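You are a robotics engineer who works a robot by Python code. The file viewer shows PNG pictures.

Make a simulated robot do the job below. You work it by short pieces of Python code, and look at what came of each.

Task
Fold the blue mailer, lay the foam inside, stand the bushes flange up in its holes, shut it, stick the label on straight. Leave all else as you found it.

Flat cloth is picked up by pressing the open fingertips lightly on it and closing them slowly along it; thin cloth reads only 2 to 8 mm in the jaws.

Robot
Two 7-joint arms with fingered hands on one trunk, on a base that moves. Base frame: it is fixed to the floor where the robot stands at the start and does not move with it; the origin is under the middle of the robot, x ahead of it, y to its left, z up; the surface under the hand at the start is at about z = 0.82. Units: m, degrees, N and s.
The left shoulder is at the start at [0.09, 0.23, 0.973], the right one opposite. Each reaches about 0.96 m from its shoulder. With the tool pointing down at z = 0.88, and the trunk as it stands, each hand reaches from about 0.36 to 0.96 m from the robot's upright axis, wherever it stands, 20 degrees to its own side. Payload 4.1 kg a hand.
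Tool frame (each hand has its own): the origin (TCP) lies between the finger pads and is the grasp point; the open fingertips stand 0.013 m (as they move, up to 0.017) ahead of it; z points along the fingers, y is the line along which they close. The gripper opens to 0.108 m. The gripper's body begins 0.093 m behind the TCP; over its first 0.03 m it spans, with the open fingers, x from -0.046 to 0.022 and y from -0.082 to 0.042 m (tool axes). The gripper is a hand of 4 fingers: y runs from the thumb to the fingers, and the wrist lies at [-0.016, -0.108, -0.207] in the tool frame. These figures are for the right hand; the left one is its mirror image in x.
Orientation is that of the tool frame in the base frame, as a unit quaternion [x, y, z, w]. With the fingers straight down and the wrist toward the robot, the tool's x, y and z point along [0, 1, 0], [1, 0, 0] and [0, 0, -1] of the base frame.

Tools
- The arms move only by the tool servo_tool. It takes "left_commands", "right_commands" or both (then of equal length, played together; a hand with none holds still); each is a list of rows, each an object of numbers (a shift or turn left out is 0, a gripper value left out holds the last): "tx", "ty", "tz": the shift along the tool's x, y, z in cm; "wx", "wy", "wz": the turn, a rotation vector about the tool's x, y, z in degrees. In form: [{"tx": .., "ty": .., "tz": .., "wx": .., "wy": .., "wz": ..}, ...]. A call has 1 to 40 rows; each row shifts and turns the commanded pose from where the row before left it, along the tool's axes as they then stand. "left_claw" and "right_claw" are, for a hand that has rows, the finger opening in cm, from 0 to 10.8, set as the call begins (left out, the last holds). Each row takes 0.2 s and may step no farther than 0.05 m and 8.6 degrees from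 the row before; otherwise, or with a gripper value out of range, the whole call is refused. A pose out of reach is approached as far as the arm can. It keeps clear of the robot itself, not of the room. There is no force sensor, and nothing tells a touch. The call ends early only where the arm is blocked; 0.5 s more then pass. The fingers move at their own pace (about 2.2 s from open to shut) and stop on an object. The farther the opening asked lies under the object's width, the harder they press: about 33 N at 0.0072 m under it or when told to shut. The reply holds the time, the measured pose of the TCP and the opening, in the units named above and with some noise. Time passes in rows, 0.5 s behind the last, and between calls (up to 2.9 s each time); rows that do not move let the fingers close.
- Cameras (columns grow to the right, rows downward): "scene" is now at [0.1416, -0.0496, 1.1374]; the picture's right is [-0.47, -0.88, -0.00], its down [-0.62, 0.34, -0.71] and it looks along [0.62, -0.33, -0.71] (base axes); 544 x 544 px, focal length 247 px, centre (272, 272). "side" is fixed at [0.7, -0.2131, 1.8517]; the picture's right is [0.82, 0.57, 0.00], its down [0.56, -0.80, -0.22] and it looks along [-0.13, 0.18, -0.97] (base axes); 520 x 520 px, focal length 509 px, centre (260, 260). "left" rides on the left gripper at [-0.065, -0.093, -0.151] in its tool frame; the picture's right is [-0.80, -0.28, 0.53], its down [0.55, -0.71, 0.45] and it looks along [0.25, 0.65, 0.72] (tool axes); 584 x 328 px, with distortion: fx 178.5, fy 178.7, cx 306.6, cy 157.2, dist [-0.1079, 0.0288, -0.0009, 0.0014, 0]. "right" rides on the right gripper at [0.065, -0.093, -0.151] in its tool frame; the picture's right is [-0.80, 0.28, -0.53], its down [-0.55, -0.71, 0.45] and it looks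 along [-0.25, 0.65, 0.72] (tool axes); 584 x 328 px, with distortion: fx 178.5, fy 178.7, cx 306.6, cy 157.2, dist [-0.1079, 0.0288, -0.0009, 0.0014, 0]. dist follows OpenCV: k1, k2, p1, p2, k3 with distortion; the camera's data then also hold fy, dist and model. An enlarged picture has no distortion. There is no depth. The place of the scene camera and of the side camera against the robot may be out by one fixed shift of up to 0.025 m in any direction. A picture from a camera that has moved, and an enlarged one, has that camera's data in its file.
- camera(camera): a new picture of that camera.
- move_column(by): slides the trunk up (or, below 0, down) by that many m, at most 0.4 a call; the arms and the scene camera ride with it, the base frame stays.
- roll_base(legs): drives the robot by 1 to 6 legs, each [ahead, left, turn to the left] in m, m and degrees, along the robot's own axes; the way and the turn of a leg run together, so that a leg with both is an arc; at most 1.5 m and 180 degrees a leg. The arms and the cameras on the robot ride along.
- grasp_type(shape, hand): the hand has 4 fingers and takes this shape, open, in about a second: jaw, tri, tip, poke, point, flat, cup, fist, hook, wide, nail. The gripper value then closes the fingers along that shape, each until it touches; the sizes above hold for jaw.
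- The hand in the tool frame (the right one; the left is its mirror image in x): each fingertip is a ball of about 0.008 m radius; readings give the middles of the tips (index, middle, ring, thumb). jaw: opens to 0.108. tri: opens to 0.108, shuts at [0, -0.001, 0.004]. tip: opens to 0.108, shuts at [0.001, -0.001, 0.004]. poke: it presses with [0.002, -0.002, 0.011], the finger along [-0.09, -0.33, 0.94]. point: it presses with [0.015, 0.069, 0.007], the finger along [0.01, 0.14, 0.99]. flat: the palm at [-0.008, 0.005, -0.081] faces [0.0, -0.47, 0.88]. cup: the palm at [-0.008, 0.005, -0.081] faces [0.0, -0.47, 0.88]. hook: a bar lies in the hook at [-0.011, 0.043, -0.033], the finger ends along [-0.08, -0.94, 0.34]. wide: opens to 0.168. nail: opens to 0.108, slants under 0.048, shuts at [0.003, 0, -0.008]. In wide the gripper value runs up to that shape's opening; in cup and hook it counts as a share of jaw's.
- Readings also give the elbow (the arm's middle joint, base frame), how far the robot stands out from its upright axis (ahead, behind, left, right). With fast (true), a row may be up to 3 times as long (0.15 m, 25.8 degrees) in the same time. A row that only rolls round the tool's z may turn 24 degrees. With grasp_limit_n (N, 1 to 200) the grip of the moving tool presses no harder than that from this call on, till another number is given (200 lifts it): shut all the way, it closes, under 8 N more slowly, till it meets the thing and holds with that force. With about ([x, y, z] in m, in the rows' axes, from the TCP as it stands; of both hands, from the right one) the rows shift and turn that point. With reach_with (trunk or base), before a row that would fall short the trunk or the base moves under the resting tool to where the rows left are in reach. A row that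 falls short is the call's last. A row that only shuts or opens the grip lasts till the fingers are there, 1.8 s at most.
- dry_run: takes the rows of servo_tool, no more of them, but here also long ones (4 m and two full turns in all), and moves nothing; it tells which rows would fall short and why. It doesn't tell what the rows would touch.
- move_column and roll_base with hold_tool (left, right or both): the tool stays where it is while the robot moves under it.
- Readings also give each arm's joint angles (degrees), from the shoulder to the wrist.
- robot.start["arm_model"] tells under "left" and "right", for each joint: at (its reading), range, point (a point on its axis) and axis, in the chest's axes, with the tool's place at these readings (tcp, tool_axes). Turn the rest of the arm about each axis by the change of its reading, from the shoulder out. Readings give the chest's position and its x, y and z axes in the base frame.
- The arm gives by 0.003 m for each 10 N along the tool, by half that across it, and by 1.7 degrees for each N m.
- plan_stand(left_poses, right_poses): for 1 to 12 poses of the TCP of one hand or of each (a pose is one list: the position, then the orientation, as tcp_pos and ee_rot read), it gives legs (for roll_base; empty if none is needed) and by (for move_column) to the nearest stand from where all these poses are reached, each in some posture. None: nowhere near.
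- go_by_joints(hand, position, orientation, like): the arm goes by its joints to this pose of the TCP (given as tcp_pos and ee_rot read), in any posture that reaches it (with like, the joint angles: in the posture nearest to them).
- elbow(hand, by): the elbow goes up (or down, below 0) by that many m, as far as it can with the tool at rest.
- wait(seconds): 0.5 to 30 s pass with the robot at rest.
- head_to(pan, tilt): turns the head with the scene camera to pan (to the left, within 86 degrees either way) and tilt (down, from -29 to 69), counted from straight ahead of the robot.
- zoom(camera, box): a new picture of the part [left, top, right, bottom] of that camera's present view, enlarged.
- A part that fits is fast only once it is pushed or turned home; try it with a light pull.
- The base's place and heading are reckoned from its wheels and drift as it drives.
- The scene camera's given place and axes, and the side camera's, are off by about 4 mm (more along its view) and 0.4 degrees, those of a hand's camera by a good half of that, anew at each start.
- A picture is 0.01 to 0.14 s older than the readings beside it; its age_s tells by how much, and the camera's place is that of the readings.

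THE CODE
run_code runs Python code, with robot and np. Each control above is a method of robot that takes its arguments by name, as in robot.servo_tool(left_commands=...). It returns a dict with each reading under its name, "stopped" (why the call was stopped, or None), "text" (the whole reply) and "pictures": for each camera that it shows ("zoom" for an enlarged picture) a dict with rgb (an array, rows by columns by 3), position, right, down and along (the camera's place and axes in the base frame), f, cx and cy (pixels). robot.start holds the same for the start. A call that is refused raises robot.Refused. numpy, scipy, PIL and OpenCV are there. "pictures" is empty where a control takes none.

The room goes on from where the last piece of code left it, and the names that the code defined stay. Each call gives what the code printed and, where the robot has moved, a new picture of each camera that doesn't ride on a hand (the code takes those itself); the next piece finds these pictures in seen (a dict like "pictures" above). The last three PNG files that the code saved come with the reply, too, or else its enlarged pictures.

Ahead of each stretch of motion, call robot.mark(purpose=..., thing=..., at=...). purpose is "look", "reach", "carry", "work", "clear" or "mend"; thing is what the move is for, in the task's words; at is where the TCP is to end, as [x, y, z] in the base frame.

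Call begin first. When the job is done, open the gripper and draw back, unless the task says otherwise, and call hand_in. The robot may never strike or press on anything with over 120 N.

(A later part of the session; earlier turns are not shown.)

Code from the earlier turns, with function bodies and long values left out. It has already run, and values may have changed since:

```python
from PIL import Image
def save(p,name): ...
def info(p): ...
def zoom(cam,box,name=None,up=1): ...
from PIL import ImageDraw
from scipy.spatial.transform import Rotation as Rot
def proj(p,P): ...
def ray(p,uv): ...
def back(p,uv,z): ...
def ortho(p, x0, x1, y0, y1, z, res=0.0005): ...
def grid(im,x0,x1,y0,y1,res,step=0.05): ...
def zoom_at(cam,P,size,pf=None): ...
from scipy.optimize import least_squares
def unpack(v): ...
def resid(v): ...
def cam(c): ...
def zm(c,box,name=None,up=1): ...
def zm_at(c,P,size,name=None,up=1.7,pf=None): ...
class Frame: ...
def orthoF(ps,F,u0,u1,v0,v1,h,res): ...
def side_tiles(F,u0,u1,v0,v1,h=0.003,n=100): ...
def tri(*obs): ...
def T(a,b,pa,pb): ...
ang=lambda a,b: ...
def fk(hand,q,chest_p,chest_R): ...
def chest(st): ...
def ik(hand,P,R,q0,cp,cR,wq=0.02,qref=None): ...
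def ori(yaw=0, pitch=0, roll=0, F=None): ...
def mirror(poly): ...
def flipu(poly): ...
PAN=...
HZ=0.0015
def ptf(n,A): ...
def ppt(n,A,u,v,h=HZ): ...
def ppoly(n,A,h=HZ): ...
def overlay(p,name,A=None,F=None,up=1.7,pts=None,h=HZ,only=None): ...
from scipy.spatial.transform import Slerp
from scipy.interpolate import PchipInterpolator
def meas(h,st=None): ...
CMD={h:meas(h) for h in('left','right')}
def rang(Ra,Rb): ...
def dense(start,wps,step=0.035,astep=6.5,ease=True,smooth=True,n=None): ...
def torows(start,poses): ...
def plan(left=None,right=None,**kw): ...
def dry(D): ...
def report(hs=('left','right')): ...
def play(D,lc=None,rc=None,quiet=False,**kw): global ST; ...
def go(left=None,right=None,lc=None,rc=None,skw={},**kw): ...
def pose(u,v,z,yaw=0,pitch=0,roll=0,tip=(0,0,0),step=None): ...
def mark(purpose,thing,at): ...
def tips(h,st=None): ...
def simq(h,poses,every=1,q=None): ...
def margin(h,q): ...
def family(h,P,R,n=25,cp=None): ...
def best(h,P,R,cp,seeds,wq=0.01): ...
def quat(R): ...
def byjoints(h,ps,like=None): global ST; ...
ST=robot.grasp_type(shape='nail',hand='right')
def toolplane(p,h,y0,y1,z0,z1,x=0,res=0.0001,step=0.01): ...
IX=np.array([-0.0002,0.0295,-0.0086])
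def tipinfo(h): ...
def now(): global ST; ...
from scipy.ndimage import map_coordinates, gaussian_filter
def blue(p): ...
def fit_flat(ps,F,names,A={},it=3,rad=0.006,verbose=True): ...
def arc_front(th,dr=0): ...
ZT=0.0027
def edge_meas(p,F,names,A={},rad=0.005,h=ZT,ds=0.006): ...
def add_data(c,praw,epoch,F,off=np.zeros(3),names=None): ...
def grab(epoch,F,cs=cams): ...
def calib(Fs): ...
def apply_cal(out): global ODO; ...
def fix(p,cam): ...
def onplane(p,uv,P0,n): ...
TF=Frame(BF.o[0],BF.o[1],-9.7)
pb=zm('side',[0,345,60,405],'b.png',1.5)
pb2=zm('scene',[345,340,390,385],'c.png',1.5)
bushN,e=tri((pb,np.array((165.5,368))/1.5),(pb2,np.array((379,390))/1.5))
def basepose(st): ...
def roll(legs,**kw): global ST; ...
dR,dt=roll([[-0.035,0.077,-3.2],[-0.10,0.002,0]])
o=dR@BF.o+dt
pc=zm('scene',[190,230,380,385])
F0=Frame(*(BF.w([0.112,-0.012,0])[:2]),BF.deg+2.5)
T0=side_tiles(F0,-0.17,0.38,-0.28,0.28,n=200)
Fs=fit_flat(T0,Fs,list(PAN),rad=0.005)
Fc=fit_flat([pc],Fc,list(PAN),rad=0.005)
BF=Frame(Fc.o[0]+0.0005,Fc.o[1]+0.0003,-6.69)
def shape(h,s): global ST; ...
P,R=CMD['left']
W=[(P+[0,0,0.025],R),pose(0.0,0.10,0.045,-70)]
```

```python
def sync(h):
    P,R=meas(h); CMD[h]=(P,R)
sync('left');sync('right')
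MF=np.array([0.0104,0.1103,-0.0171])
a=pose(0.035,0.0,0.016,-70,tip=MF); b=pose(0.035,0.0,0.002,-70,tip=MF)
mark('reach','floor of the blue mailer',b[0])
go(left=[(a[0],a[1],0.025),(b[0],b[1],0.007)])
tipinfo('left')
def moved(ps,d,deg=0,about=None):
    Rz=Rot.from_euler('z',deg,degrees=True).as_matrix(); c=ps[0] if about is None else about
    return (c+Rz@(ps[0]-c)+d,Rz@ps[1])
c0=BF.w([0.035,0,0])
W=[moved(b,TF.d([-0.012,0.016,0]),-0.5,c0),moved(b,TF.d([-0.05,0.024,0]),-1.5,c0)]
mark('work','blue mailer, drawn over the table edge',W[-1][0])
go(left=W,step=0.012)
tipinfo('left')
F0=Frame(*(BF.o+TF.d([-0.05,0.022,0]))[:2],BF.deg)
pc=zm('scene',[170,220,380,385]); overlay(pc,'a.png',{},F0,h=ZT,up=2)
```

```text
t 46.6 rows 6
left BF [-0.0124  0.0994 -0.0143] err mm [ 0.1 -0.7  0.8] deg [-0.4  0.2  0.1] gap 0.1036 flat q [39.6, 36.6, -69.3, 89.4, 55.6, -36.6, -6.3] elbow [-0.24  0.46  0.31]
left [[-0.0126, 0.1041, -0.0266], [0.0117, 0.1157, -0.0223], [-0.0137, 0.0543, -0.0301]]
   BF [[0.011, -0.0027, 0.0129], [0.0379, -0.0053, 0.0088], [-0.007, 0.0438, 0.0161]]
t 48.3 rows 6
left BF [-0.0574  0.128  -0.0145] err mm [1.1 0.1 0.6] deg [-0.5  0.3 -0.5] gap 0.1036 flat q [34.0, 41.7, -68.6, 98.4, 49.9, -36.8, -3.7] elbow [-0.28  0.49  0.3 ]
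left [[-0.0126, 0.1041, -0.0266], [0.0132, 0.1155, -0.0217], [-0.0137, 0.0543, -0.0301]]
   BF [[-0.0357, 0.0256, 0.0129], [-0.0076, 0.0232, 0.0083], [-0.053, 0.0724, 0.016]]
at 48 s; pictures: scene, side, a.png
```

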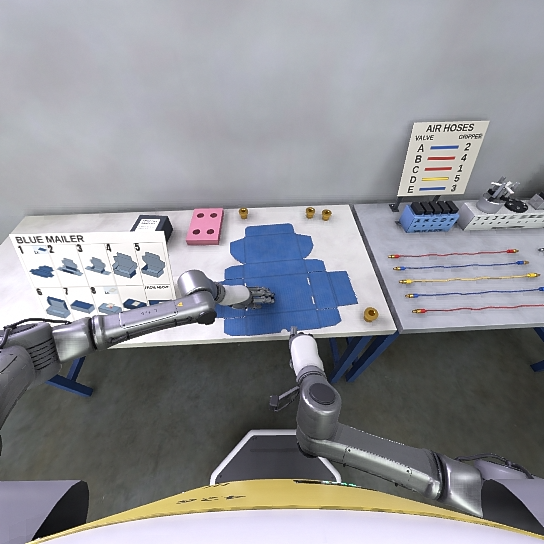

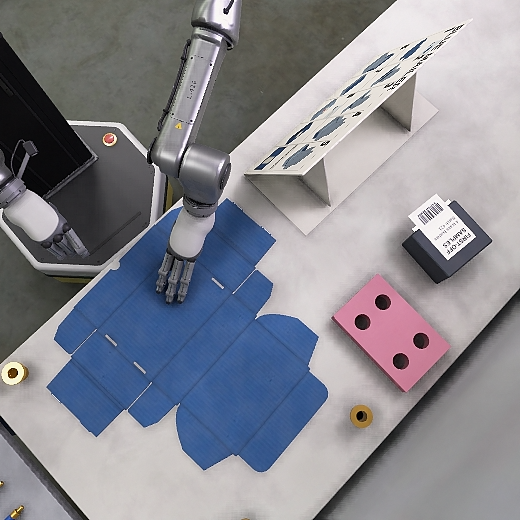

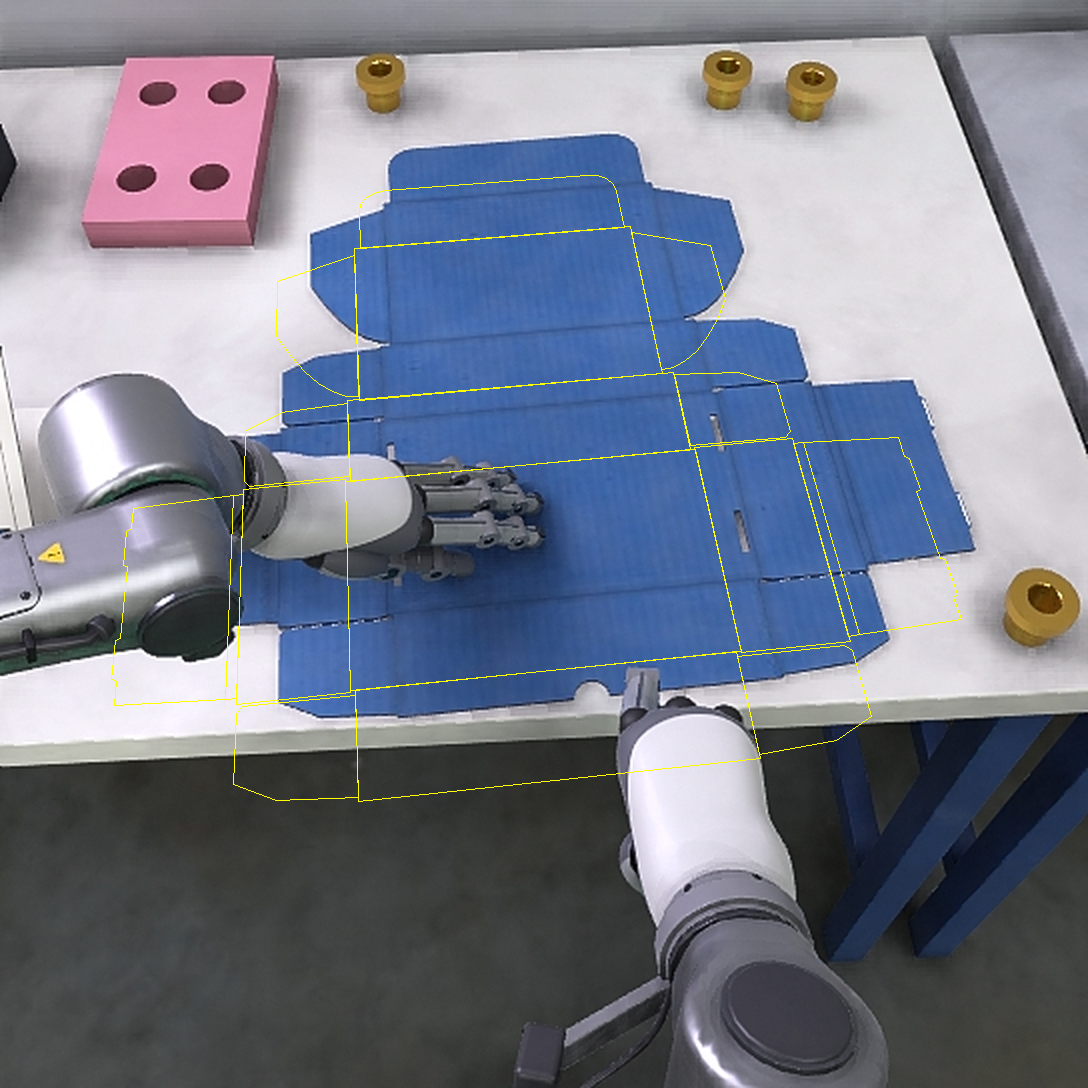

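```python
T0=side_tiles(BF,-0.17,0.38,-0.28,0.28,n=200)
Fs=fit_flat(T0,BF,list(PAN),rad=0.008); Fc=fit_flat([pc],Fs,list(PAN),rad=0.006)
BF=Frame(*(0.65*Fc.o+0.35*Fs.o)[:2],(Fc.deg+Fs.deg)/2)
P,R=CMD['left']
IXL=IX*[-1,1,1]
lw=[(P+[0,0,0.02],R),pose(0.0,0.175,0.06,-35,-5)]
rw=[pose(-0.05,-0.15,0.06,-10,0)]
mark('mend','rear edges of the blue mailer',pose(0.086,0.225,0.02,0,-15,tip=IXL)[0])
go(left=lw,right=rw,step=0.03)
shape('left','nail')
lw=[pose(0.086,0.225,0.022,0,-15,tip=IXL)]; rw=[pose(0.088,-0.202,0.022,-25,-15,tip=IX)]
D=plan(left=lw,right=rw,step=0.02,astep=5); o=dry(D)
if 'fall short' not in o['text']:
    play(D,lc=4.4); tipinfo('left'); tipinfo('right')
    p=zm_at('left',tips('left')[0],0.1); overlay(p,'a.png',{},h=ZT,pts=tips('left')[[0,3]])
    p=zm_at('right',tips('right')[0],0.1); overlay(p,'b.png',{},h=ZT,pts=tips('right')[[0,3]])
```

```text
fit [ 0.4714 -0.2077  0.82  ] -6.67 n 306 mad mm 0.10751625072586155 vs BF [0.0006 0.0006 0.    ] 0.02
fit [ 0.4701 -0.2086  0.82  ] -6.68 n 265 mad mm 0.23137152458196444 vs BF [-0.0006 -0.0004  0.    ] 0.01
t 50.7 rows 9
left BF [-0.0015  0.1746  0.0616] err mm [-1.5 -0.4  1.6] deg [ 0.   0.2 -0. ] gap 0.1036 flat q [30.1, 40.7, -54.1, 104.6, 30.3, -60.2, 33.5] elbow [-0.29  0.5   0.29]
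right BF [-0.0497 -0.1504  0.0598] err mm [ 0.3 -0.4 -0.2] deg [-0.  -0.  -0.1] gap 0.0444 nail q [21.9, 33.0, -51.4, 106.9, 3.9, -75.7, 65.8] elbow [-0.42 -0.36  0.24]
None nail 0.108 [[0.0002, 0.0619, 0.0033], [0.0098, -0.0039, -0.046], [0.0272, -0.0085, -0.0539], [0.0071, -0.0581, 0.0027]]
every row is in reach
left fingertips at the last pose, as now bent (base frame): [[0.61, 0.002, 0.824], [0.56, 0.017, 0.888], [0.56, 0.034, 0.897], [0.495, 0.022, 0.854]]
right fingertips at the last pose, as now bent (base frame): [[0.534, -0.419, 0.84], [0.51, -0.415, 0.891], [0.5, -0.43, 0.9], [0.484, -0.39, 0.857]]
t 54.4 rows 9
left BF [0.0548 0.2233 0.0227] err mm [-0.4 -1.5  1.4] deg [-0.2  0.4 -0. ] gap 0.0428 nail q [33.0, 32.3, -48.6, 86.4, 27.4, -72.8, 55.2] elbow [-0.27  0.45  0.28]
right BF [ 0.0589 -0.1899  0.0207] err mm [-1.3 -1.  -0.6] deg [-0.2 -0.1  0. ] gap 0.0444 nail q [37.9, 23.9, -45.6, 72.9, 23.6, -74.8, 63.2] elbow [-0.31 -0.3   0.28]
left [[-0.0003, 0.0301, -0.0066], [0.0106, -0.0039, -0.0518], [0.0003, -0.0297, -0.0083]]
   BF [[0.0856, 0.2229, 0.0214], [0.0643, 0.2335, 0.0738], [0.0282, 0.2235, 0.0383]]
right [[-0.0002, 0.0295, -0.0086], [-0.0091, -0.0045, -0.0509], [-0.0009, -0.0294, -0.009]]
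   BF [[0.0866, -0.203, 0.0215], [0.063, -0.2017, 0.0711], [0.0349, -0.1796, 0.0369]]
at 54 s; pictures: scene, side, a.png, b.png
```

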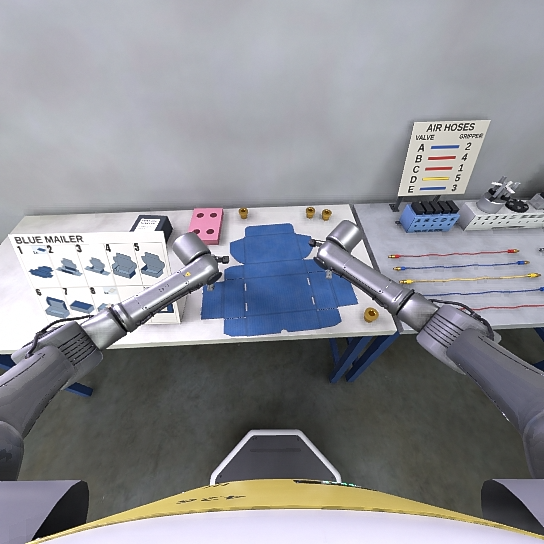

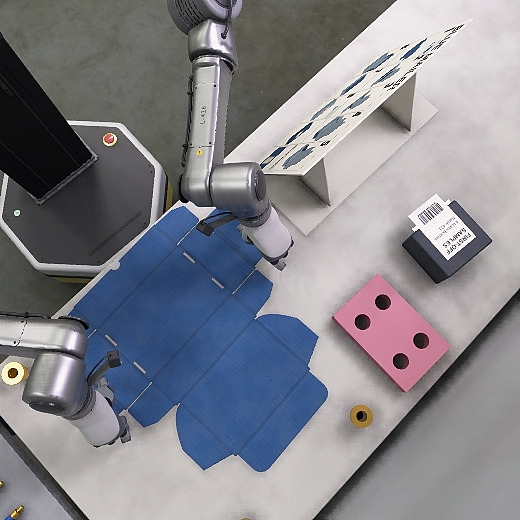

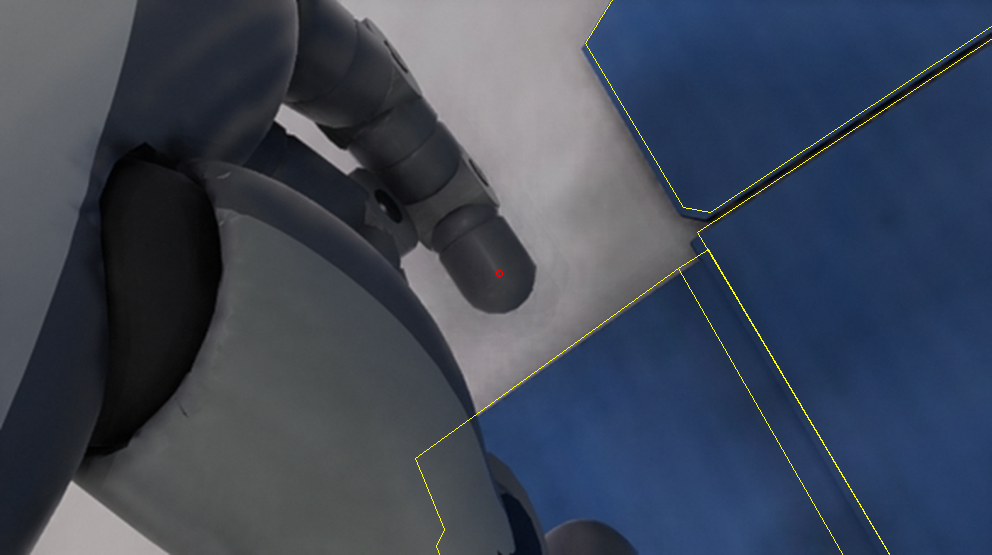

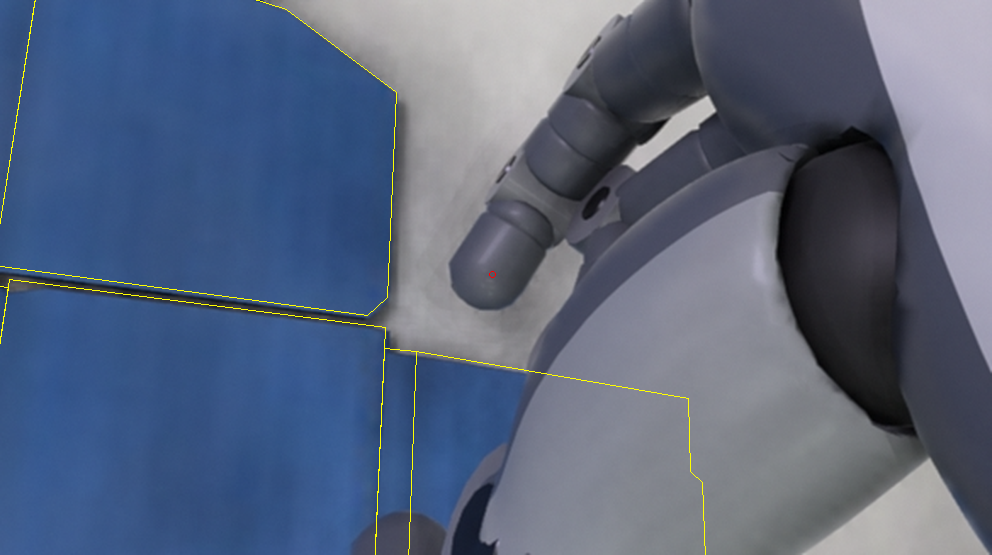

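```python
def poseF(F,u,v,z,yaw=0,pitch=0,roll=0,tip=(0,0,0),step=None):
    R=ori(yaw,pitch,roll,F); P=F.w([u,v,z])-R@np.array(tip,float)
    return (P,R) if step is None else (P,R,step)
sync('left');sync('right')
IXL=np.array([-0.0003,0.0301,-0.0066])
o1=TF.w([-0.032,0.053,0]); F1=Frame(o1[0],o1[1],-7.3)
o2=TF.w([-0.075,0.058,0]); F2=Frame(o2[0],o2[1],-8.6)
o3=TF.w([-0.138,0.058,0]); BT=Frame(o3[0],o3[1],-9.7)
lw=[pose(0.085,0.225,0.009,0,-15,tip=IXL,step=0.006),pose(0.0785,0.225,0.009,0,-15,tip=IXL,step=0.005)]+[poseF(F,0.0775,0.225,0.009,0,-15,tip=IXL,step=s) for F,s in((F1,0.008),(F2,0.014),(BT,0.014))]
rw=[pose(0.087,-0.202,0.009,-25,-15,tip=IX,step=0.006),pose(0.0805,-0.1965,0.009,-25,-15,tip=IX,step=0.005)]+[poseF(F,0.0795,-0.1955,0.009,-25,-15,tip=IX,step=s) for F,s in((F1,0.008),(F2,0.014),(BT,0.014))]
def plan2(left,right,ns):
    """both hands through matching waypoints, ns rows per leg"""
    D={}
    for h,W in(('left',left),('right',right)):
        if not W: continue
        Ps=np.array([CMD[h][0]]+[w[0] for w in W]); Rs=np.array([CMD[h][1]]+[w[1] for w in W]); s=np.concatenate([[0],np.cumsum(ns)]); t=np.arange(1,s[-1]+1)
        D[h]=list(zip(PchipInterpolator(s,Ps)(t),Slerp(s,Rot.from_matrix(Rs))(t).as_matrix()))
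    return D
D=plan2(lw,rw,[3,2,3,3,5]); o=dry(D)
if 'fall short' not in o['text']:
    mark('work','blue mailer, drawn over the table edge',rw[-1][0]); play(D)
    pc=zm('scene',[170,220,380,400]); overlay(pc,'a.png',{},BT,h=ZT,up=2)
```

```text
every row is in reach
left fingertips at the last pose, as now bent (base frame): [[0.477, 0.045, 0.829], [0.457, 0.059, 0.88], [0.459, 0.076, 0.89], [0.42, 0.056, 0.846]]
right fingertips at the last pose, as now bent (base frame): [[0.409, -0.37, 0.828], [0.386, -0.365, 0.878], [0.374, -0.379, 0.888], [0.361, -0.338, 0.845]]
t 58.1 rows 16
left BF [-0.0533  0.2529  0.0113] err mm [ 0.2 -0.2  0.9] deg [-0.1 -0.1 -0.2] gap 0.0444 nail q [19.7, 39.8, -48.8, 105.4, 21.6, -74.6, 58.4] elbow [-0.35  0.51  0.26]
right BF [-0.0696 -0.1532  0.0088] err mm [0.3 1.1 0.5] deg [-0.1  0.  -0.1] gap 0.044 nail q [22.2, 26.5, -46.8, 97.8, 12.9, -86.0, 74.0] elbow [-0.41 -0.32  0.23]
at 58 s; pictures: scene, side, a.png
```

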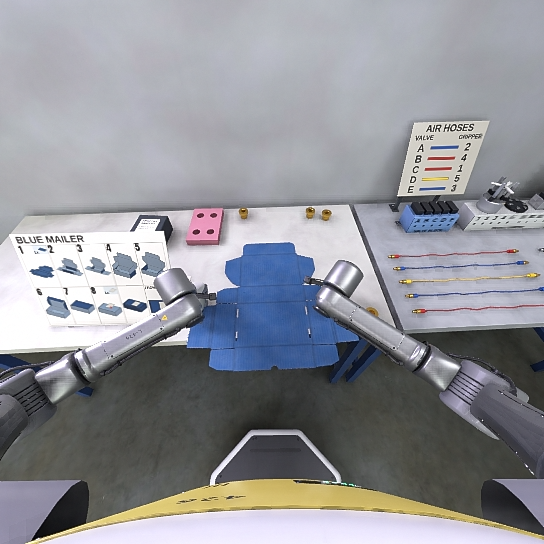

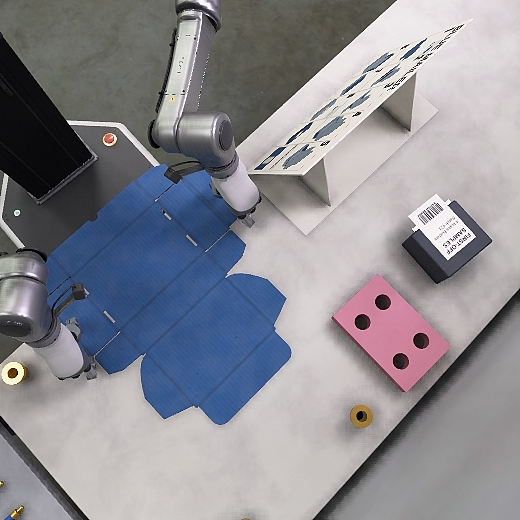

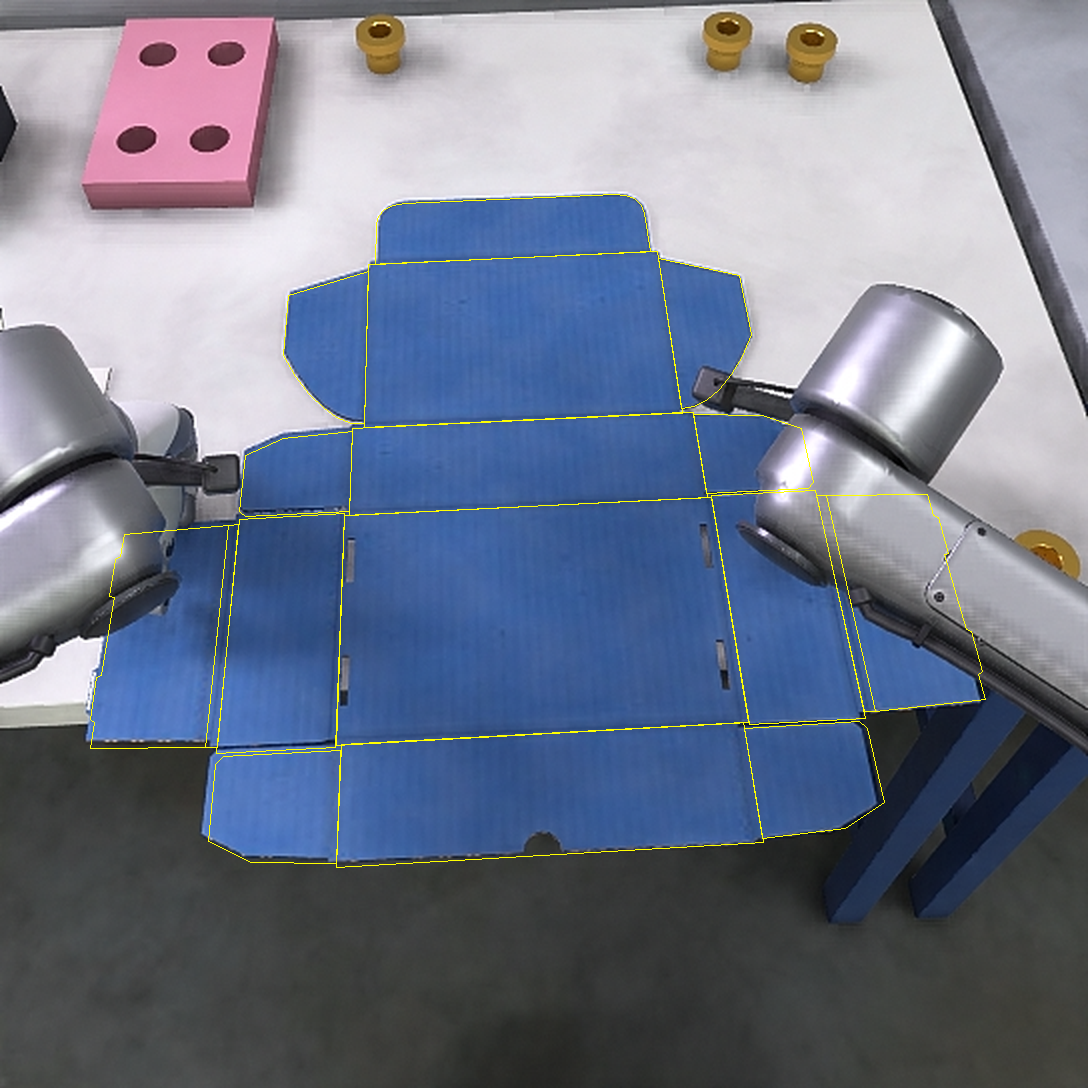

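```python
T0=side_tiles(BT,-0.17,0.38,-0.28,0.28,n=200)
Fs=fit_flat(T0,BT,list(PAN),rad=0.008); Fc=fit_flat([pc],Fs,list(PAN),rad=0.006)
BF=Frame(*(0.65*Fc.o+0.35*Fs.o)[:2],(Fc.deg+Fs.deg)/2)
print(TF.l(BF.o),BF.deg); tipinfo('left'); tipinfo('right')
p=zm_at('left',BF.w([0.1,0.18,0]),0.1); overlay(p,'a.png',{},h=ZT,pts=tips('left')[[0,3]])
p=zm_at('right',BF.w([0.1,-0.18,0]),0.1); overlay(p,'b.png',{},h=ZT,pts=tips('right')[[0,3]])
lw=[pose(0.092,0.222,0.012,12,-15,tip=IXL),pose(0.108,0.204,0.012,45,-15,tip=IXL),pose(0.108,0.199,0.0085,45,-15,tip=IXL)]
rw=[pose(0.088,-0.204,0.012,-28,-15,tip=IX),pose(0.108,-0.204,0.012,-45,-15,tip=IX),pose(0.108,-0.199,0.0085,-45,-15,tip=IX)]
D=plan2(lw,rw,[2,5,2]); o=dry(D)
for h in D: simq(h,D[h],4)
```

```text
fit [ 0.3659 -0.1618  0.82  ] -10.35 n 144 mad mm 0.13217674001650134 vs BF [-0.1094  0.034   0.    ] -3.68
fit [ 0.3649 -0.1626  0.82  ] -10.4 n 126 mad mm 0.1645466555341003 vs BF [-0.1103  0.033   0.    ] -3.72
[-0.1361  0.061   0.    ] -10.37351770865765
left [[-0.0011, 0.0295, -0.0087], [0.0106, -0.0039, -0.0518], [0.001, -0.0303, -0.0091]]
   BF [[0.0731, 0.2221, 0.0121], [0.0518, 0.2335, 0.0624], [0.0154, 0.2233, 0.0279]]
right [[0.0004, 0.0284, -0.0084], [-0.0091, -0.0045, -0.0509], [-0.0009, -0.0294, -0.009]]
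   BF [[0.0794, -0.1953, 0.0096], [0.0565, -0.1955, 0.0591], [0.0281, -0.1737, 0.0251]]
every row is in reach
left fingertips at the last pose, as now bent (base frame): [[0.507, 0.014, 0.83], [0.484, 0.012, 0.88], [0.473, 0.025, 0.89], [0.459, -0.016, 0.846]]
right fingertips at the last pose, as now bent (base frame): [[0.437, -0.375, 0.828], [0.416, -0.364, 0.878], [0.401, -0.373, 0.887], [0.403, -0.33, 0.844]]
0 [ 21.  38. -48. 103.  21. -77.  62.] 0.0 0.0 elb [-0.26  0.45  0.26] wr [0.   0.23 0.24]
4 [ 23.  27. -44.  95.  14. -89.  82.] 0.0 0.0 elb [-0.24  0.38  0.23] wr [0.03 0.18 0.24]
8 [ 24.  22. -43.  91.  10. -94.  92.] 0.0 0.0 elb [-0.24  0.35  0.22] wr [0.04 0.15 0.24]
0 [ 23.  26. -46.  96.  13. -86.  75.] 0.0 0.0 elb [-0.27 -0.37  0.23] wr [ 0.   -0.18  0.24]
4 [ 25.  22. -44.  91.  11. -90.  83.] 0.0 0.0 elb [-0.26 -0.35  0.23] wr [ 0.03 -0.17  0.24]
8 [ 26.  19. -43.  87.   9. -92.  88.] 0.0 0.0 elb [-0.25 -0.33  0.22] wr [ 0.04 -0.15  0.24]
at 58 s; pictures: scene, side, a.png, b.png
```

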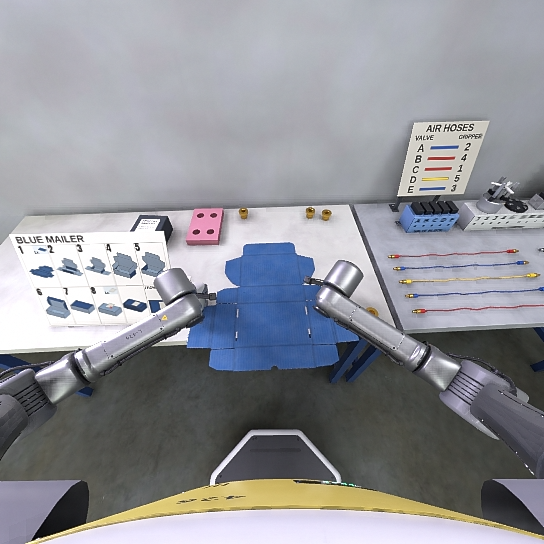

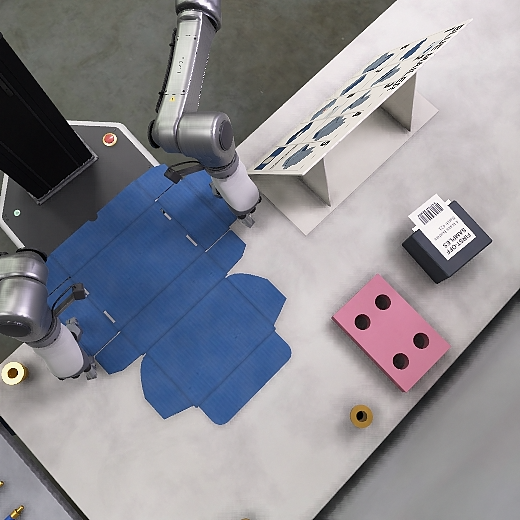

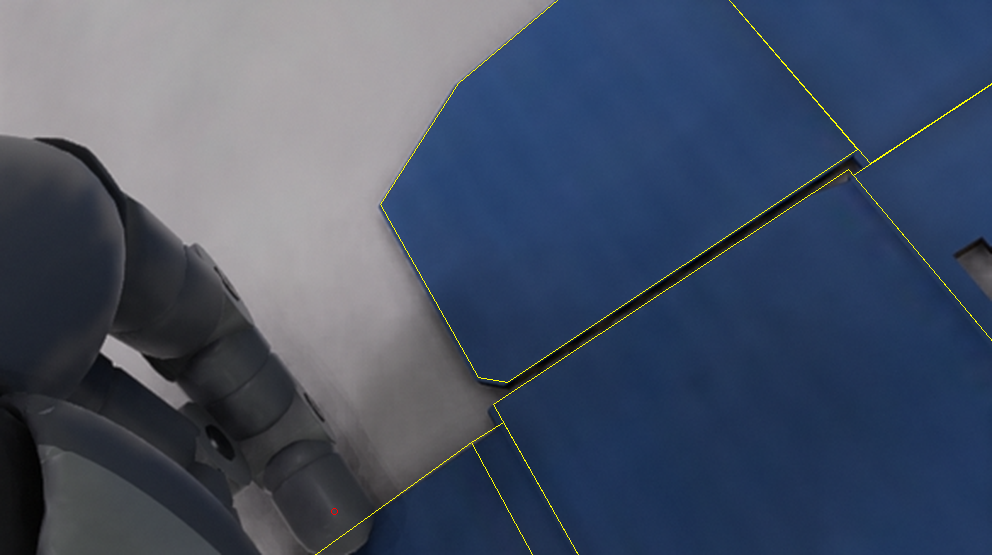

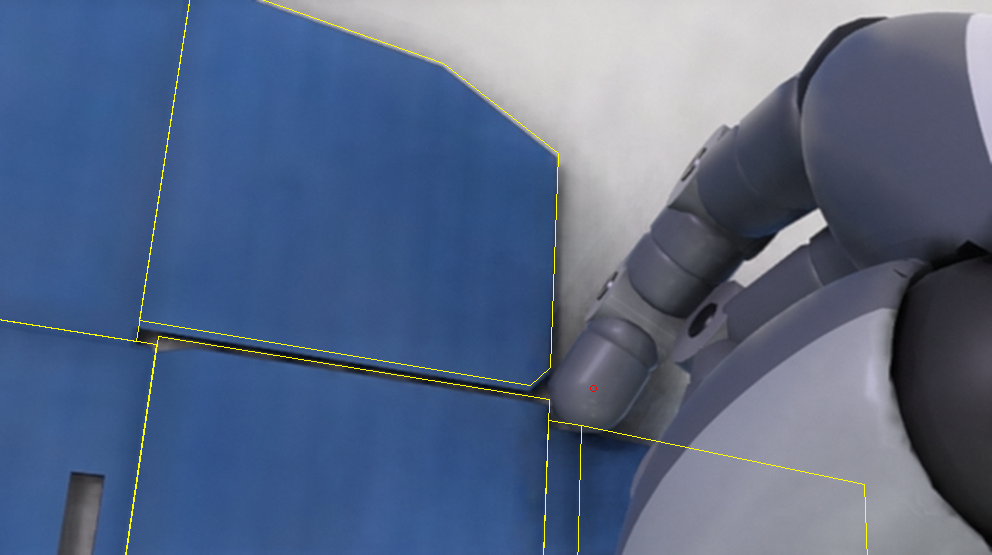

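```python
IXL=np.array([-0.0005,0.0295,-0.0087]); IX=np.array([0.0,0.029,-0.0085])
lw=[pose(0.088,0.221,0.015,8,-15,tip=IXL),pose(0.108,0.205,0.013,45,-15,tip=IXL),pose(0.108,0.200,0.0075,45,-15,tip=IXL)]
rw=[pose(0.088,-0.204,0.013,-28,-15,tip=IX),pose(0.108,-0.205,0.013,-45,-15,tip=IX),pose(0.108,-0.200,0.0075,-45,-15,tip=IX)]
mark('reach','rear ears of the blue mailer',rw[-1][0])
play(plan2(lw,rw,[2,5,2])); tipinfo('left'); tipinfo('right')
def ear_arc(th,pre,s,u=0.108):
    a=np.radians(th); r=0.072-pre
    return (u,s*(0.118+r*np.cos(a)+0.0055),0.0015+r*np.sin(a)+0.008)
lw=[pose(0.108,0.1905,0.0078,45,-15,tip=IXL)]+[pose(*ear_arc(t,0.005,1),45,-15,tip=IXL) for t in(4,18)]
rw=[pose(0.108,-0.1905,0.0078,-45,-15,tip=IX)]+[pose(*ear_arc(t,0.005,-1),-45,-15,tip=IX) for t in(4,18)]
mark('work','rear ears of the blue mailer',rw[-1][0])
D=plan2(lw,rw,[4,3,3]); D={h:d[:4]+[d[3]]+d[4:] for h,d in D.items()}
play(D); tipinfo('left'); tipinfo('right')
p=zm_at('left',BF.w([0.1,0.17,0.01]),0.11); overlay(p,'a.png',{'eBL':18,'eBR':18},h=ZT,pts=tips('left')[[0,3]])
p=zm_at('right',BF.w([0.1,-0.17,0.01]),0.11); overlay(p,'b.png',{'eBL':18,'eBR':18},h=ZT,pts=tips('right')[[0,3]])
```

```text
t 60.4 rows 9
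left BF [0.0854 0.1812 0.009 ] err mm [-0.6  2.6  2.3] deg [ 0.  -0.4 -0. ] gap 0.0439 nail q [23.4, 22.2, -42.2, 91.9, 10.0, -94.2, 92.2] elbow [-0.24  0.36  0.22]
right BF [ 0.088  -0.1788  0.0077] err mm [ 1.4 -0.2  0.9] deg [-0.2  0.2  0.1] gap 0.0438 nail q [25.8, 19.3, -43.0, 88.0, 9.2, -92.4, 88.7] elbow [-0.25 -0.33  0.22]
left [[-0.0011, 0.0295, -0.0087], [0.0106, -0.0039, -0.0518], [0.001, -0.0303, -0.0091]]
   BF [[0.1078, 0.2022, 0.0098], [0.0844, 0.1957, 0.06], [0.0656, 0.1629, 0.0256]]
right [[0.0007, 0.0284, -0.0079], [-0.0091, -0.0045, -0.0509], [-0.0009, -0.0294, -0.009]]
   BF [[0.1093, -0.1992, 0.0081], [0.0876, -0.1914, 0.058], [0.0689, -0.161, 0.0239]]
t 63.1 rows 11
left BF [0.0856 0.1692 0.0304] err mm [-0.3  3.4  1. ] deg [ 0.  -0.2 -0.6] gap 0.0487 nail q [24.5, 21.9, -42.2, 94.6, 10.4, -98.3, 93.1] elbow [-0.24  0.35  0.22]
right BF [ 0.0872 -0.1679  0.0284] err mm [ 0.6 -2.  -1.1] deg [-0.3 -0.   0.6] gap 0.0488 nail q [26.6, 18.4, -42.3, 90.5, 8.9, -96.6, 88.9] elbow [-0.24 -0.32  0.23]
left [[0.0001, 0.0316, -0.007], [0.0106, -0.0039, -0.0518], [0.001, -0.0303, -0.0091]]
   BF [[0.1082, 0.1924, 0.029], [0.0848, 0.1835, 0.0814], [0.0661, 0.1507, 0.047]]
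right [[-0.0005, 0.0325, -0.0064], [-0.0091, -0.0045, -0.0509], [-0.0009, -0.0294, -0.009]]
   BF [[0.11, -0.1919, 0.0263], [0.0869, -0.1803, 0.0788], [0.0683, -0.1498, 0.0446]]
at 63 s; pictures: scene, side, a.png, b.png
```

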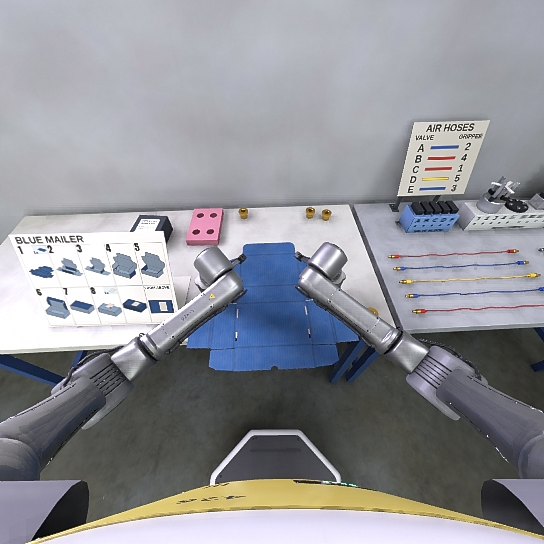

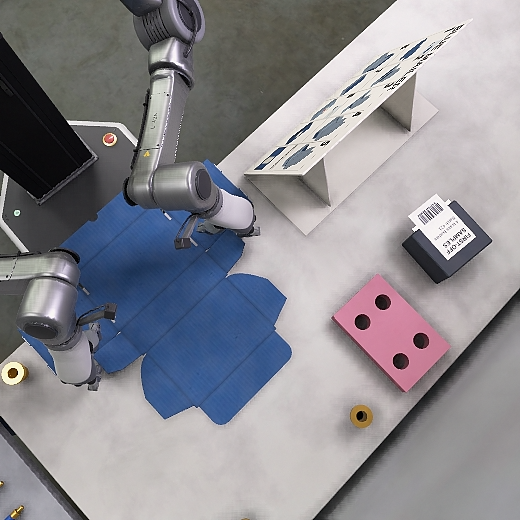

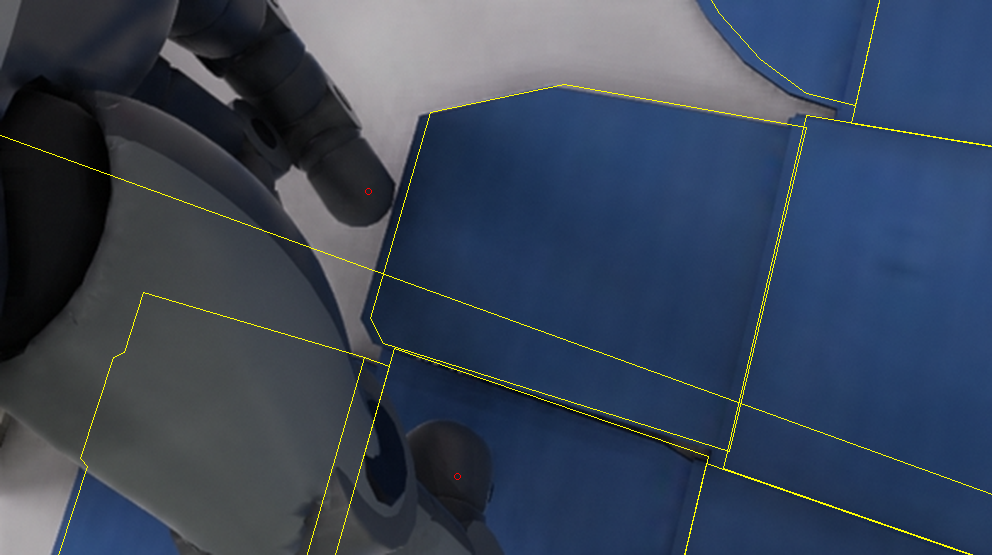

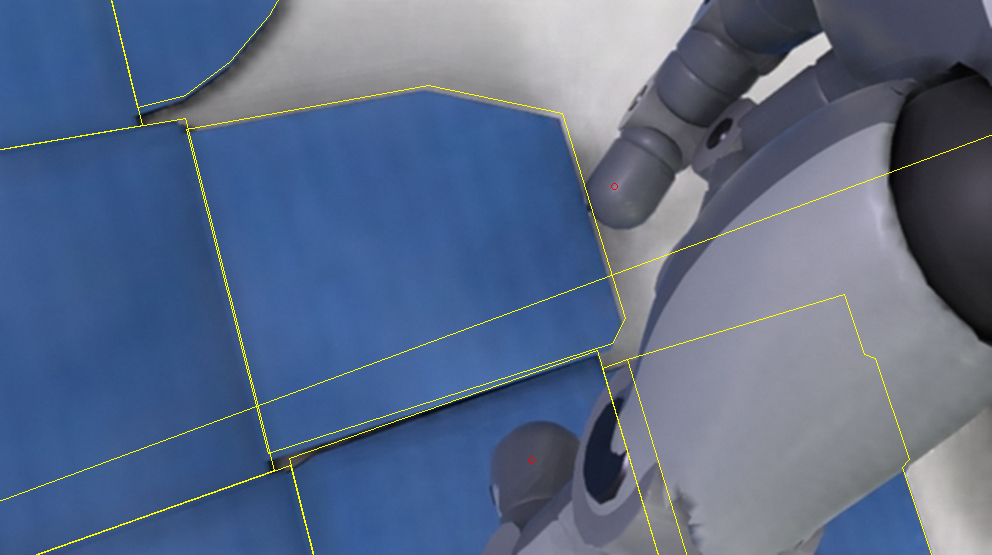

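```python
def overlay(p,name,A=None,F=None,up=1.7,pts=None,h=HZ,only=None,ret=False):
    F=F or BF
    im=Image.fromarray(np.asarray(p['rgb']).astype('uint8')); im=im.resize((int(im.width*up),int(im.height*up)),Image.LANCZOS); d=ImageDraw.Draw(im)
    if A is not None:
        for n in PAN:
            if only and n not in only: continue
            poly=F.w(ppoly(n,A,h))
            for a,b in zip(poly,np.roll(poly,-1,0)):
                W=a+(b-a)*np.linspace(0,1,9)[:,None]; q=W-p['position']; ok=(q@p['along'])/np.linalg.norm(q,axis=1)>0.35
                if ok.sum()>1: d.line([tuple(x) for x in proj(p,W[ok])*up],fill=(255,255,0),width=1)
    if pts is not None:
        for x,y in proj(p,pts)*up: d.ellipse([x-3,y-3,x+3,y+3],outline='red')
    if ret: return im
    im.save(name)
arcs=((30,0.0045),(45,0.004),(60,0.0035),(72,0.003))
lw=[pose(*ear_arc(t,p_,1),45,-15,tip=IXL) for t,p_ in arcs]
rw=[pose(*ear_arc(t,p_,-1),-45,-15,tip=IX) for t,p_ in arcs]
D=plan2(lw,rw,[2,2,2,2]); o=dry(D)
if 'fall short' not in o['text']:
    mark('work','rear ears of the blue mailer',rw[-1][0]); play(D); tipinfo('left'); tipinfo('right')
    A={'eBL':72,'eBR':72}
    p=zm_at('left',BF.w([0.1,0.13,0.04]),0.13); overlay(p,'a.png',A,h=ZT,pts=tips('left')[[0,3]])
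    p=zm_at('right',BF.w([0.1,-0.13,0.04]),0.13); overlay(p,'b.png',A,h=ZT,pts=tips('right')[[0,3]])
```

```text
every row is in reach
left fingertips at the last pose, as now bent (base frame): [[0.498, -0.036, 0.894], [0.474, -0.041, 0.945], [0.463, -0.028, 0.955], [0.449, -0.069, 0.911]]
right fingertips at the last pose, as now bent (base frame): [[0.446, -0.325, 0.894], [0.426, -0.311, 0.945], [0.41, -0.32, 0.954], [0.412, -0.277, 0.911]]
t 65.5 rows 8
left BF [0.0855 0.1259 0.076 ] err mm [-0.4  2.5  1.6] deg [ 0.2 -0.2 -0. ] gap 0.0431 nail q [27.9, 17.9, -42.0, 98.0, 10.3, -106.4, 93.9] elbow [-0.21  0.32  0.23]
right BF [ 0.0863 -0.1228  0.075 ] err mm [-0.3  0.6  0.6] deg [ 0. -0.  0.] gap 0.0443 nail q [29.8, 15.0, -42.7, 94.5, 9.2, -104.6, 90.3] elbow [-0.23 -0.3   0.23]
left [[-0.0008, 0.0297, -0.0066], [0.0106, -0.0039, -0.0518], [0.001, -0.0303, -0.0091]]
   BF [[0.1075, 0.1468, 0.0746], [0.0848, 0.1405, 0.127], [0.0658, 0.1076, 0.0927]]
right [[-0.0005, 0.029, -0.0088], [-0.0091, -0.0045, -0.0509], [-0.0009, -0.0294, -0.009]]
   BF [[0.1074, -0.1446, 0.076], [0.0861, -0.1355, 0.1253], [0.0673, -0.105, 0.0913]]
at 65 s; pictures: scene, side, a.png, b.png
```

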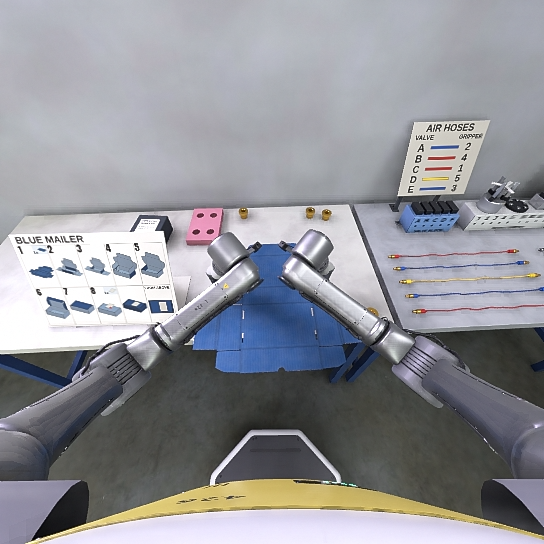

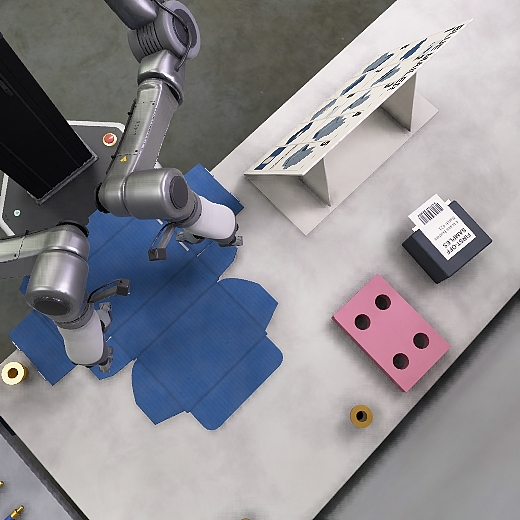

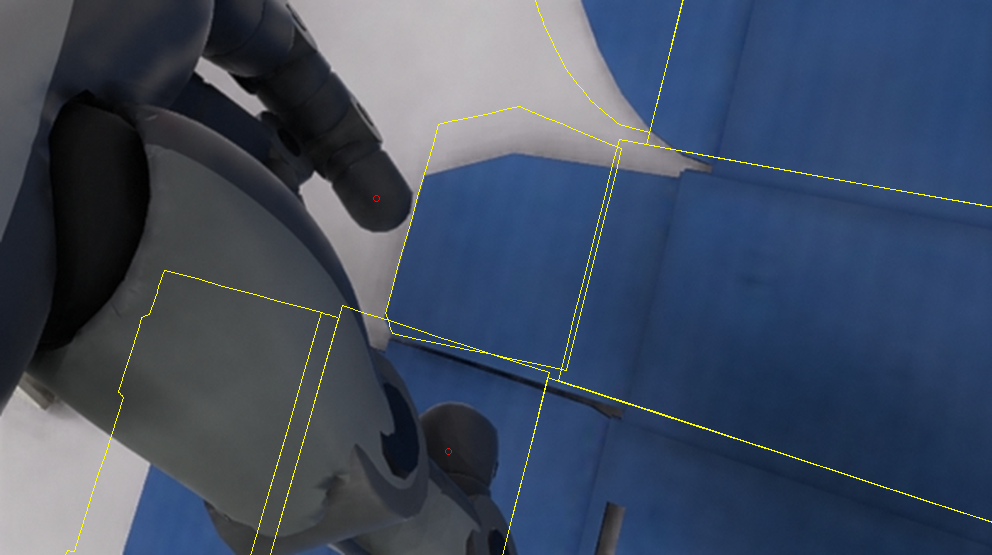

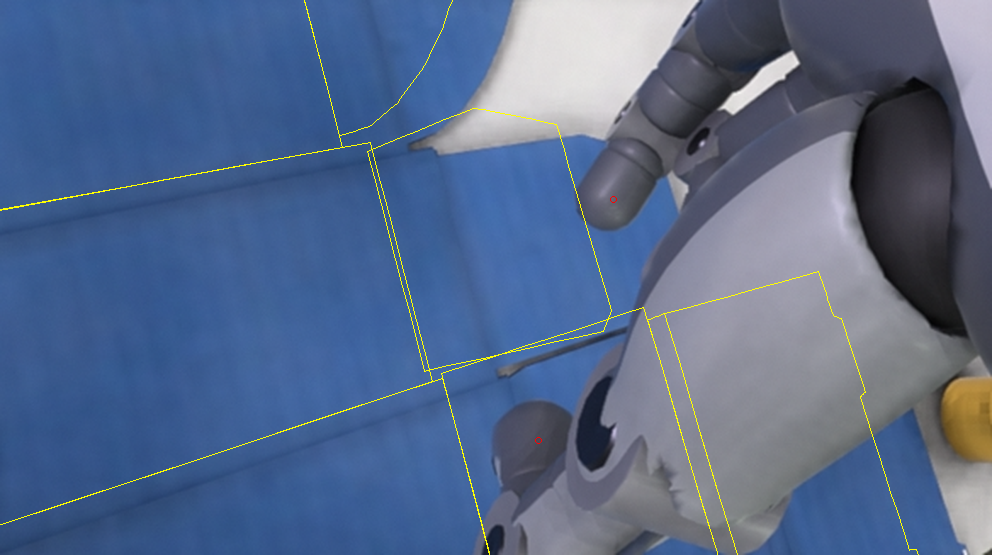

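```python
def views(F=None,cs=('side','scene','left','right'),box=(-0.17,0.38,-0.28,0.28)):
    F=F or BF; V=[]
    for c in cs:
        if c=='side': V+=side_tiles(F,*box,n=200)
        elif c=='scene':
            pf=cam('scene'); uv=proj(pf,F.w([[u,v,z] for u in box[:2] for v in box[2:] for z in(0,0.1)])); lo=uv.min(0);hi=uv.max(0); m=(lo+hi)/2; h=(hi-lo).max()/2
            V.append(zm('scene',np.clip([m[0]-h,m[1]-h,m[0]+h,m[1]+h],0,544)))
        else: V+=[zm(c,[x,y,x+300,y+168]) for x in(0,284) for y in(0,160)]
    for p in V: p['B']=blue(p)
    return V
def fit3(V,F,A,free,names=None,fitpose=True,rads=(0.012,0.008,0.005,0.004),verbose=True):
    A=dict(A); names=names or list(PAN); x=np.array([F.o[0],F.o[1],F.deg]+[A.get(n,0) for n in free],float); x0=x.copy()
    def mk(x): return Frame(x[0],x[1],x[2]),{**A,**dict(zip(free,x[3:]))}
    S={}
    for n in names:
        poly=np.array(PAN[n][3]); c=poly.mean(0); pts=[]
        for a,b in zip(poly,np.roll(poly,-1,0)):
            L=np.linalg.norm(b-a)
            if L<0.012: continue
            t=(b-a)/L; nn=np.array([t[1],-t[0]]); nn*=np.sign(nn@(a-c))
            for s in np.arange(0.004,L-0.003,0.006): pts.append([*(a+t*s),*t,*nn])
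        S[n]=np.array(pts)
    for rad in rads:
        F_,A_=mk(x); M=[]
        for n in names:
            R_,t_=ptf(n,A_); s=S[n]; z=np.zeros((len(s),1))
            for p in V:
                nrm=F_.d(R_[:,2]); cw=F_.w(R_@np.array([*s[:,:2].mean(0),HZ])+t_); vd=p['position']-cw; side=nrm@vd/np.linalg.norm(vd)
                if abs(side)<0.15: continue
                X0=np.hstack([s[:,:2],z+(ZT if side>0 else 0)]); W=F_.w(X0@R_.T+t_); q=W-p['position']; dep=q@p['along']
                ok=dep/np.linalg.norm(q,axis=1)>0.4
                if not ok.any(): continue
                X0,W,dep,ss,zz=X0[ok],W[ok],dep[ok],s[ok],z[ok]
                uv=proj(p,W); tt=proj(p,W+F_.d(np.hstack([ss[:,2:4],zz])@R_.T)*1e-3)-uv; no=proj(p,W+F_.d(np.hstack([ss[:,4:6],zz])@R_.T)*1e-3)-uv
                n2=np.stack([tt[:,1],-tt[:,0]],1); n2/=np.linalg.norm(n2,axis=1,keepdims=True)+1e-9; n2*=np.sign((n2*no).sum(1))[:,None]
                sc=p['f']/dep; off=np.linspace(-rad,rad,49); Q=uv[:,None]+n2[:,None]*(off[None,:,None]*sc[:,None,None])-0.5
                H_,W_=p['B'].shape; ins=(Q[...,0].min(1)>2)&(Q[...,0].max(1)<W_-3)&(Q[...,1].min(1)>2)&(Q[...,1].max(1)<H_-3)
                v=map_coordinates(p['B'],[Q[...,1],Q[...,0]],order=1)
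                g=ins&(v[:,:5].mean(1)>0.2)&(np.abs(v[:,-5:].mean(1))<0.04)
                if not g.any(): continue
                v=v[g]; th=0.4*v[:,:5].mean(1); i=np.maximum(1,np.argmax(v<th[:,None],1)); ar=np.arange(len(v))
                d=off[i-1]+(v[ar,i-1]-th)/(v[ar,i-1]-v[ar,i]+1e-9)*(off[1]-off[0])
                M.append((n,p,X0[g],uv[g]+n2[g]*(d*sc[g])[:,None],n2[g],sc[g]))
        def res(x):
            F_,A_=mk(x); T={n:ptf(n,A_) for n in set(m[0] for m in M)}
            r=[((proj(p,F_.w(X0@T[n][0].T+T[n][1]))-uv)*n2).sum(1)/sc/0.001 for n,p,X0,uv,n2,sc in M]
            pr=(x-x0)/np.array(([0.02,0.02,5] if fitpose else [2e-5,2e-5,0.005])+[20]*len(free))
            return np.concatenate(r+[pr])
        s_=least_squares(res,x,loss='cauchy',f_scale=rad*250,x_scale=[0.001,0.001,0.3]+[1]*len(free)); x=s_.x
    F_,A_=mk(x)
    if verbose:
        cnt={}
        for m in M: cnt[m[0]]=cnt.get(m[0],0)+len(m[2])
        print('pose',F_.o[:2],round(F_.deg,2),'vs BF',BF.l(F_.o)[:2],'mad',round(float(np.median(abs(s_.fun))),2),{n:(round(A_[n],1),cnt.get(n,0)) for n in free})
    return F_,A_
V=views()
F0=Frame(*BF.w([0,-0.02,0])[:2],BF.deg)
F1,A=fit3(V,F0,{},[],names=['lid','tuck','dL','dR','iL','iR','front'],rads=(0.02,0.015,0.01,0.005))
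F1,A=fit3(V,F1,{'eBL':15,'eBR':10},['eBL','eBR'],rads=(0.015,0.01,0.006,0.004))
p=zm_at('left',BF.w([0.1,0.13,0.02]),0.13); overlay(p,'a.png',A,F1,h=ZT)
p=zm_at('right',BF.w([0.06,-0.2,0.02]),0.18); overlay(p,'b.png',A,F1,h=ZT)
pb=zm('side',[0,310,100,410]); overlay(pb,'c.png',A,F1,h=ZT,pts=[bushN])
```

```text
pose [ 0.3568 -0.1805] -10.25 vs BF [-0.0051 -0.0194] mad 0.37 {}
pose [ 0.3568 -0.1804] -10.26 vs BF [-0.005  -0.0193] mad 0.37 {'eBL': (np.float64(6.3), 35), 'eBR': (np.float64(2.0), 30)}
at 65 s; pictures: a.png, b.png, c.png
```

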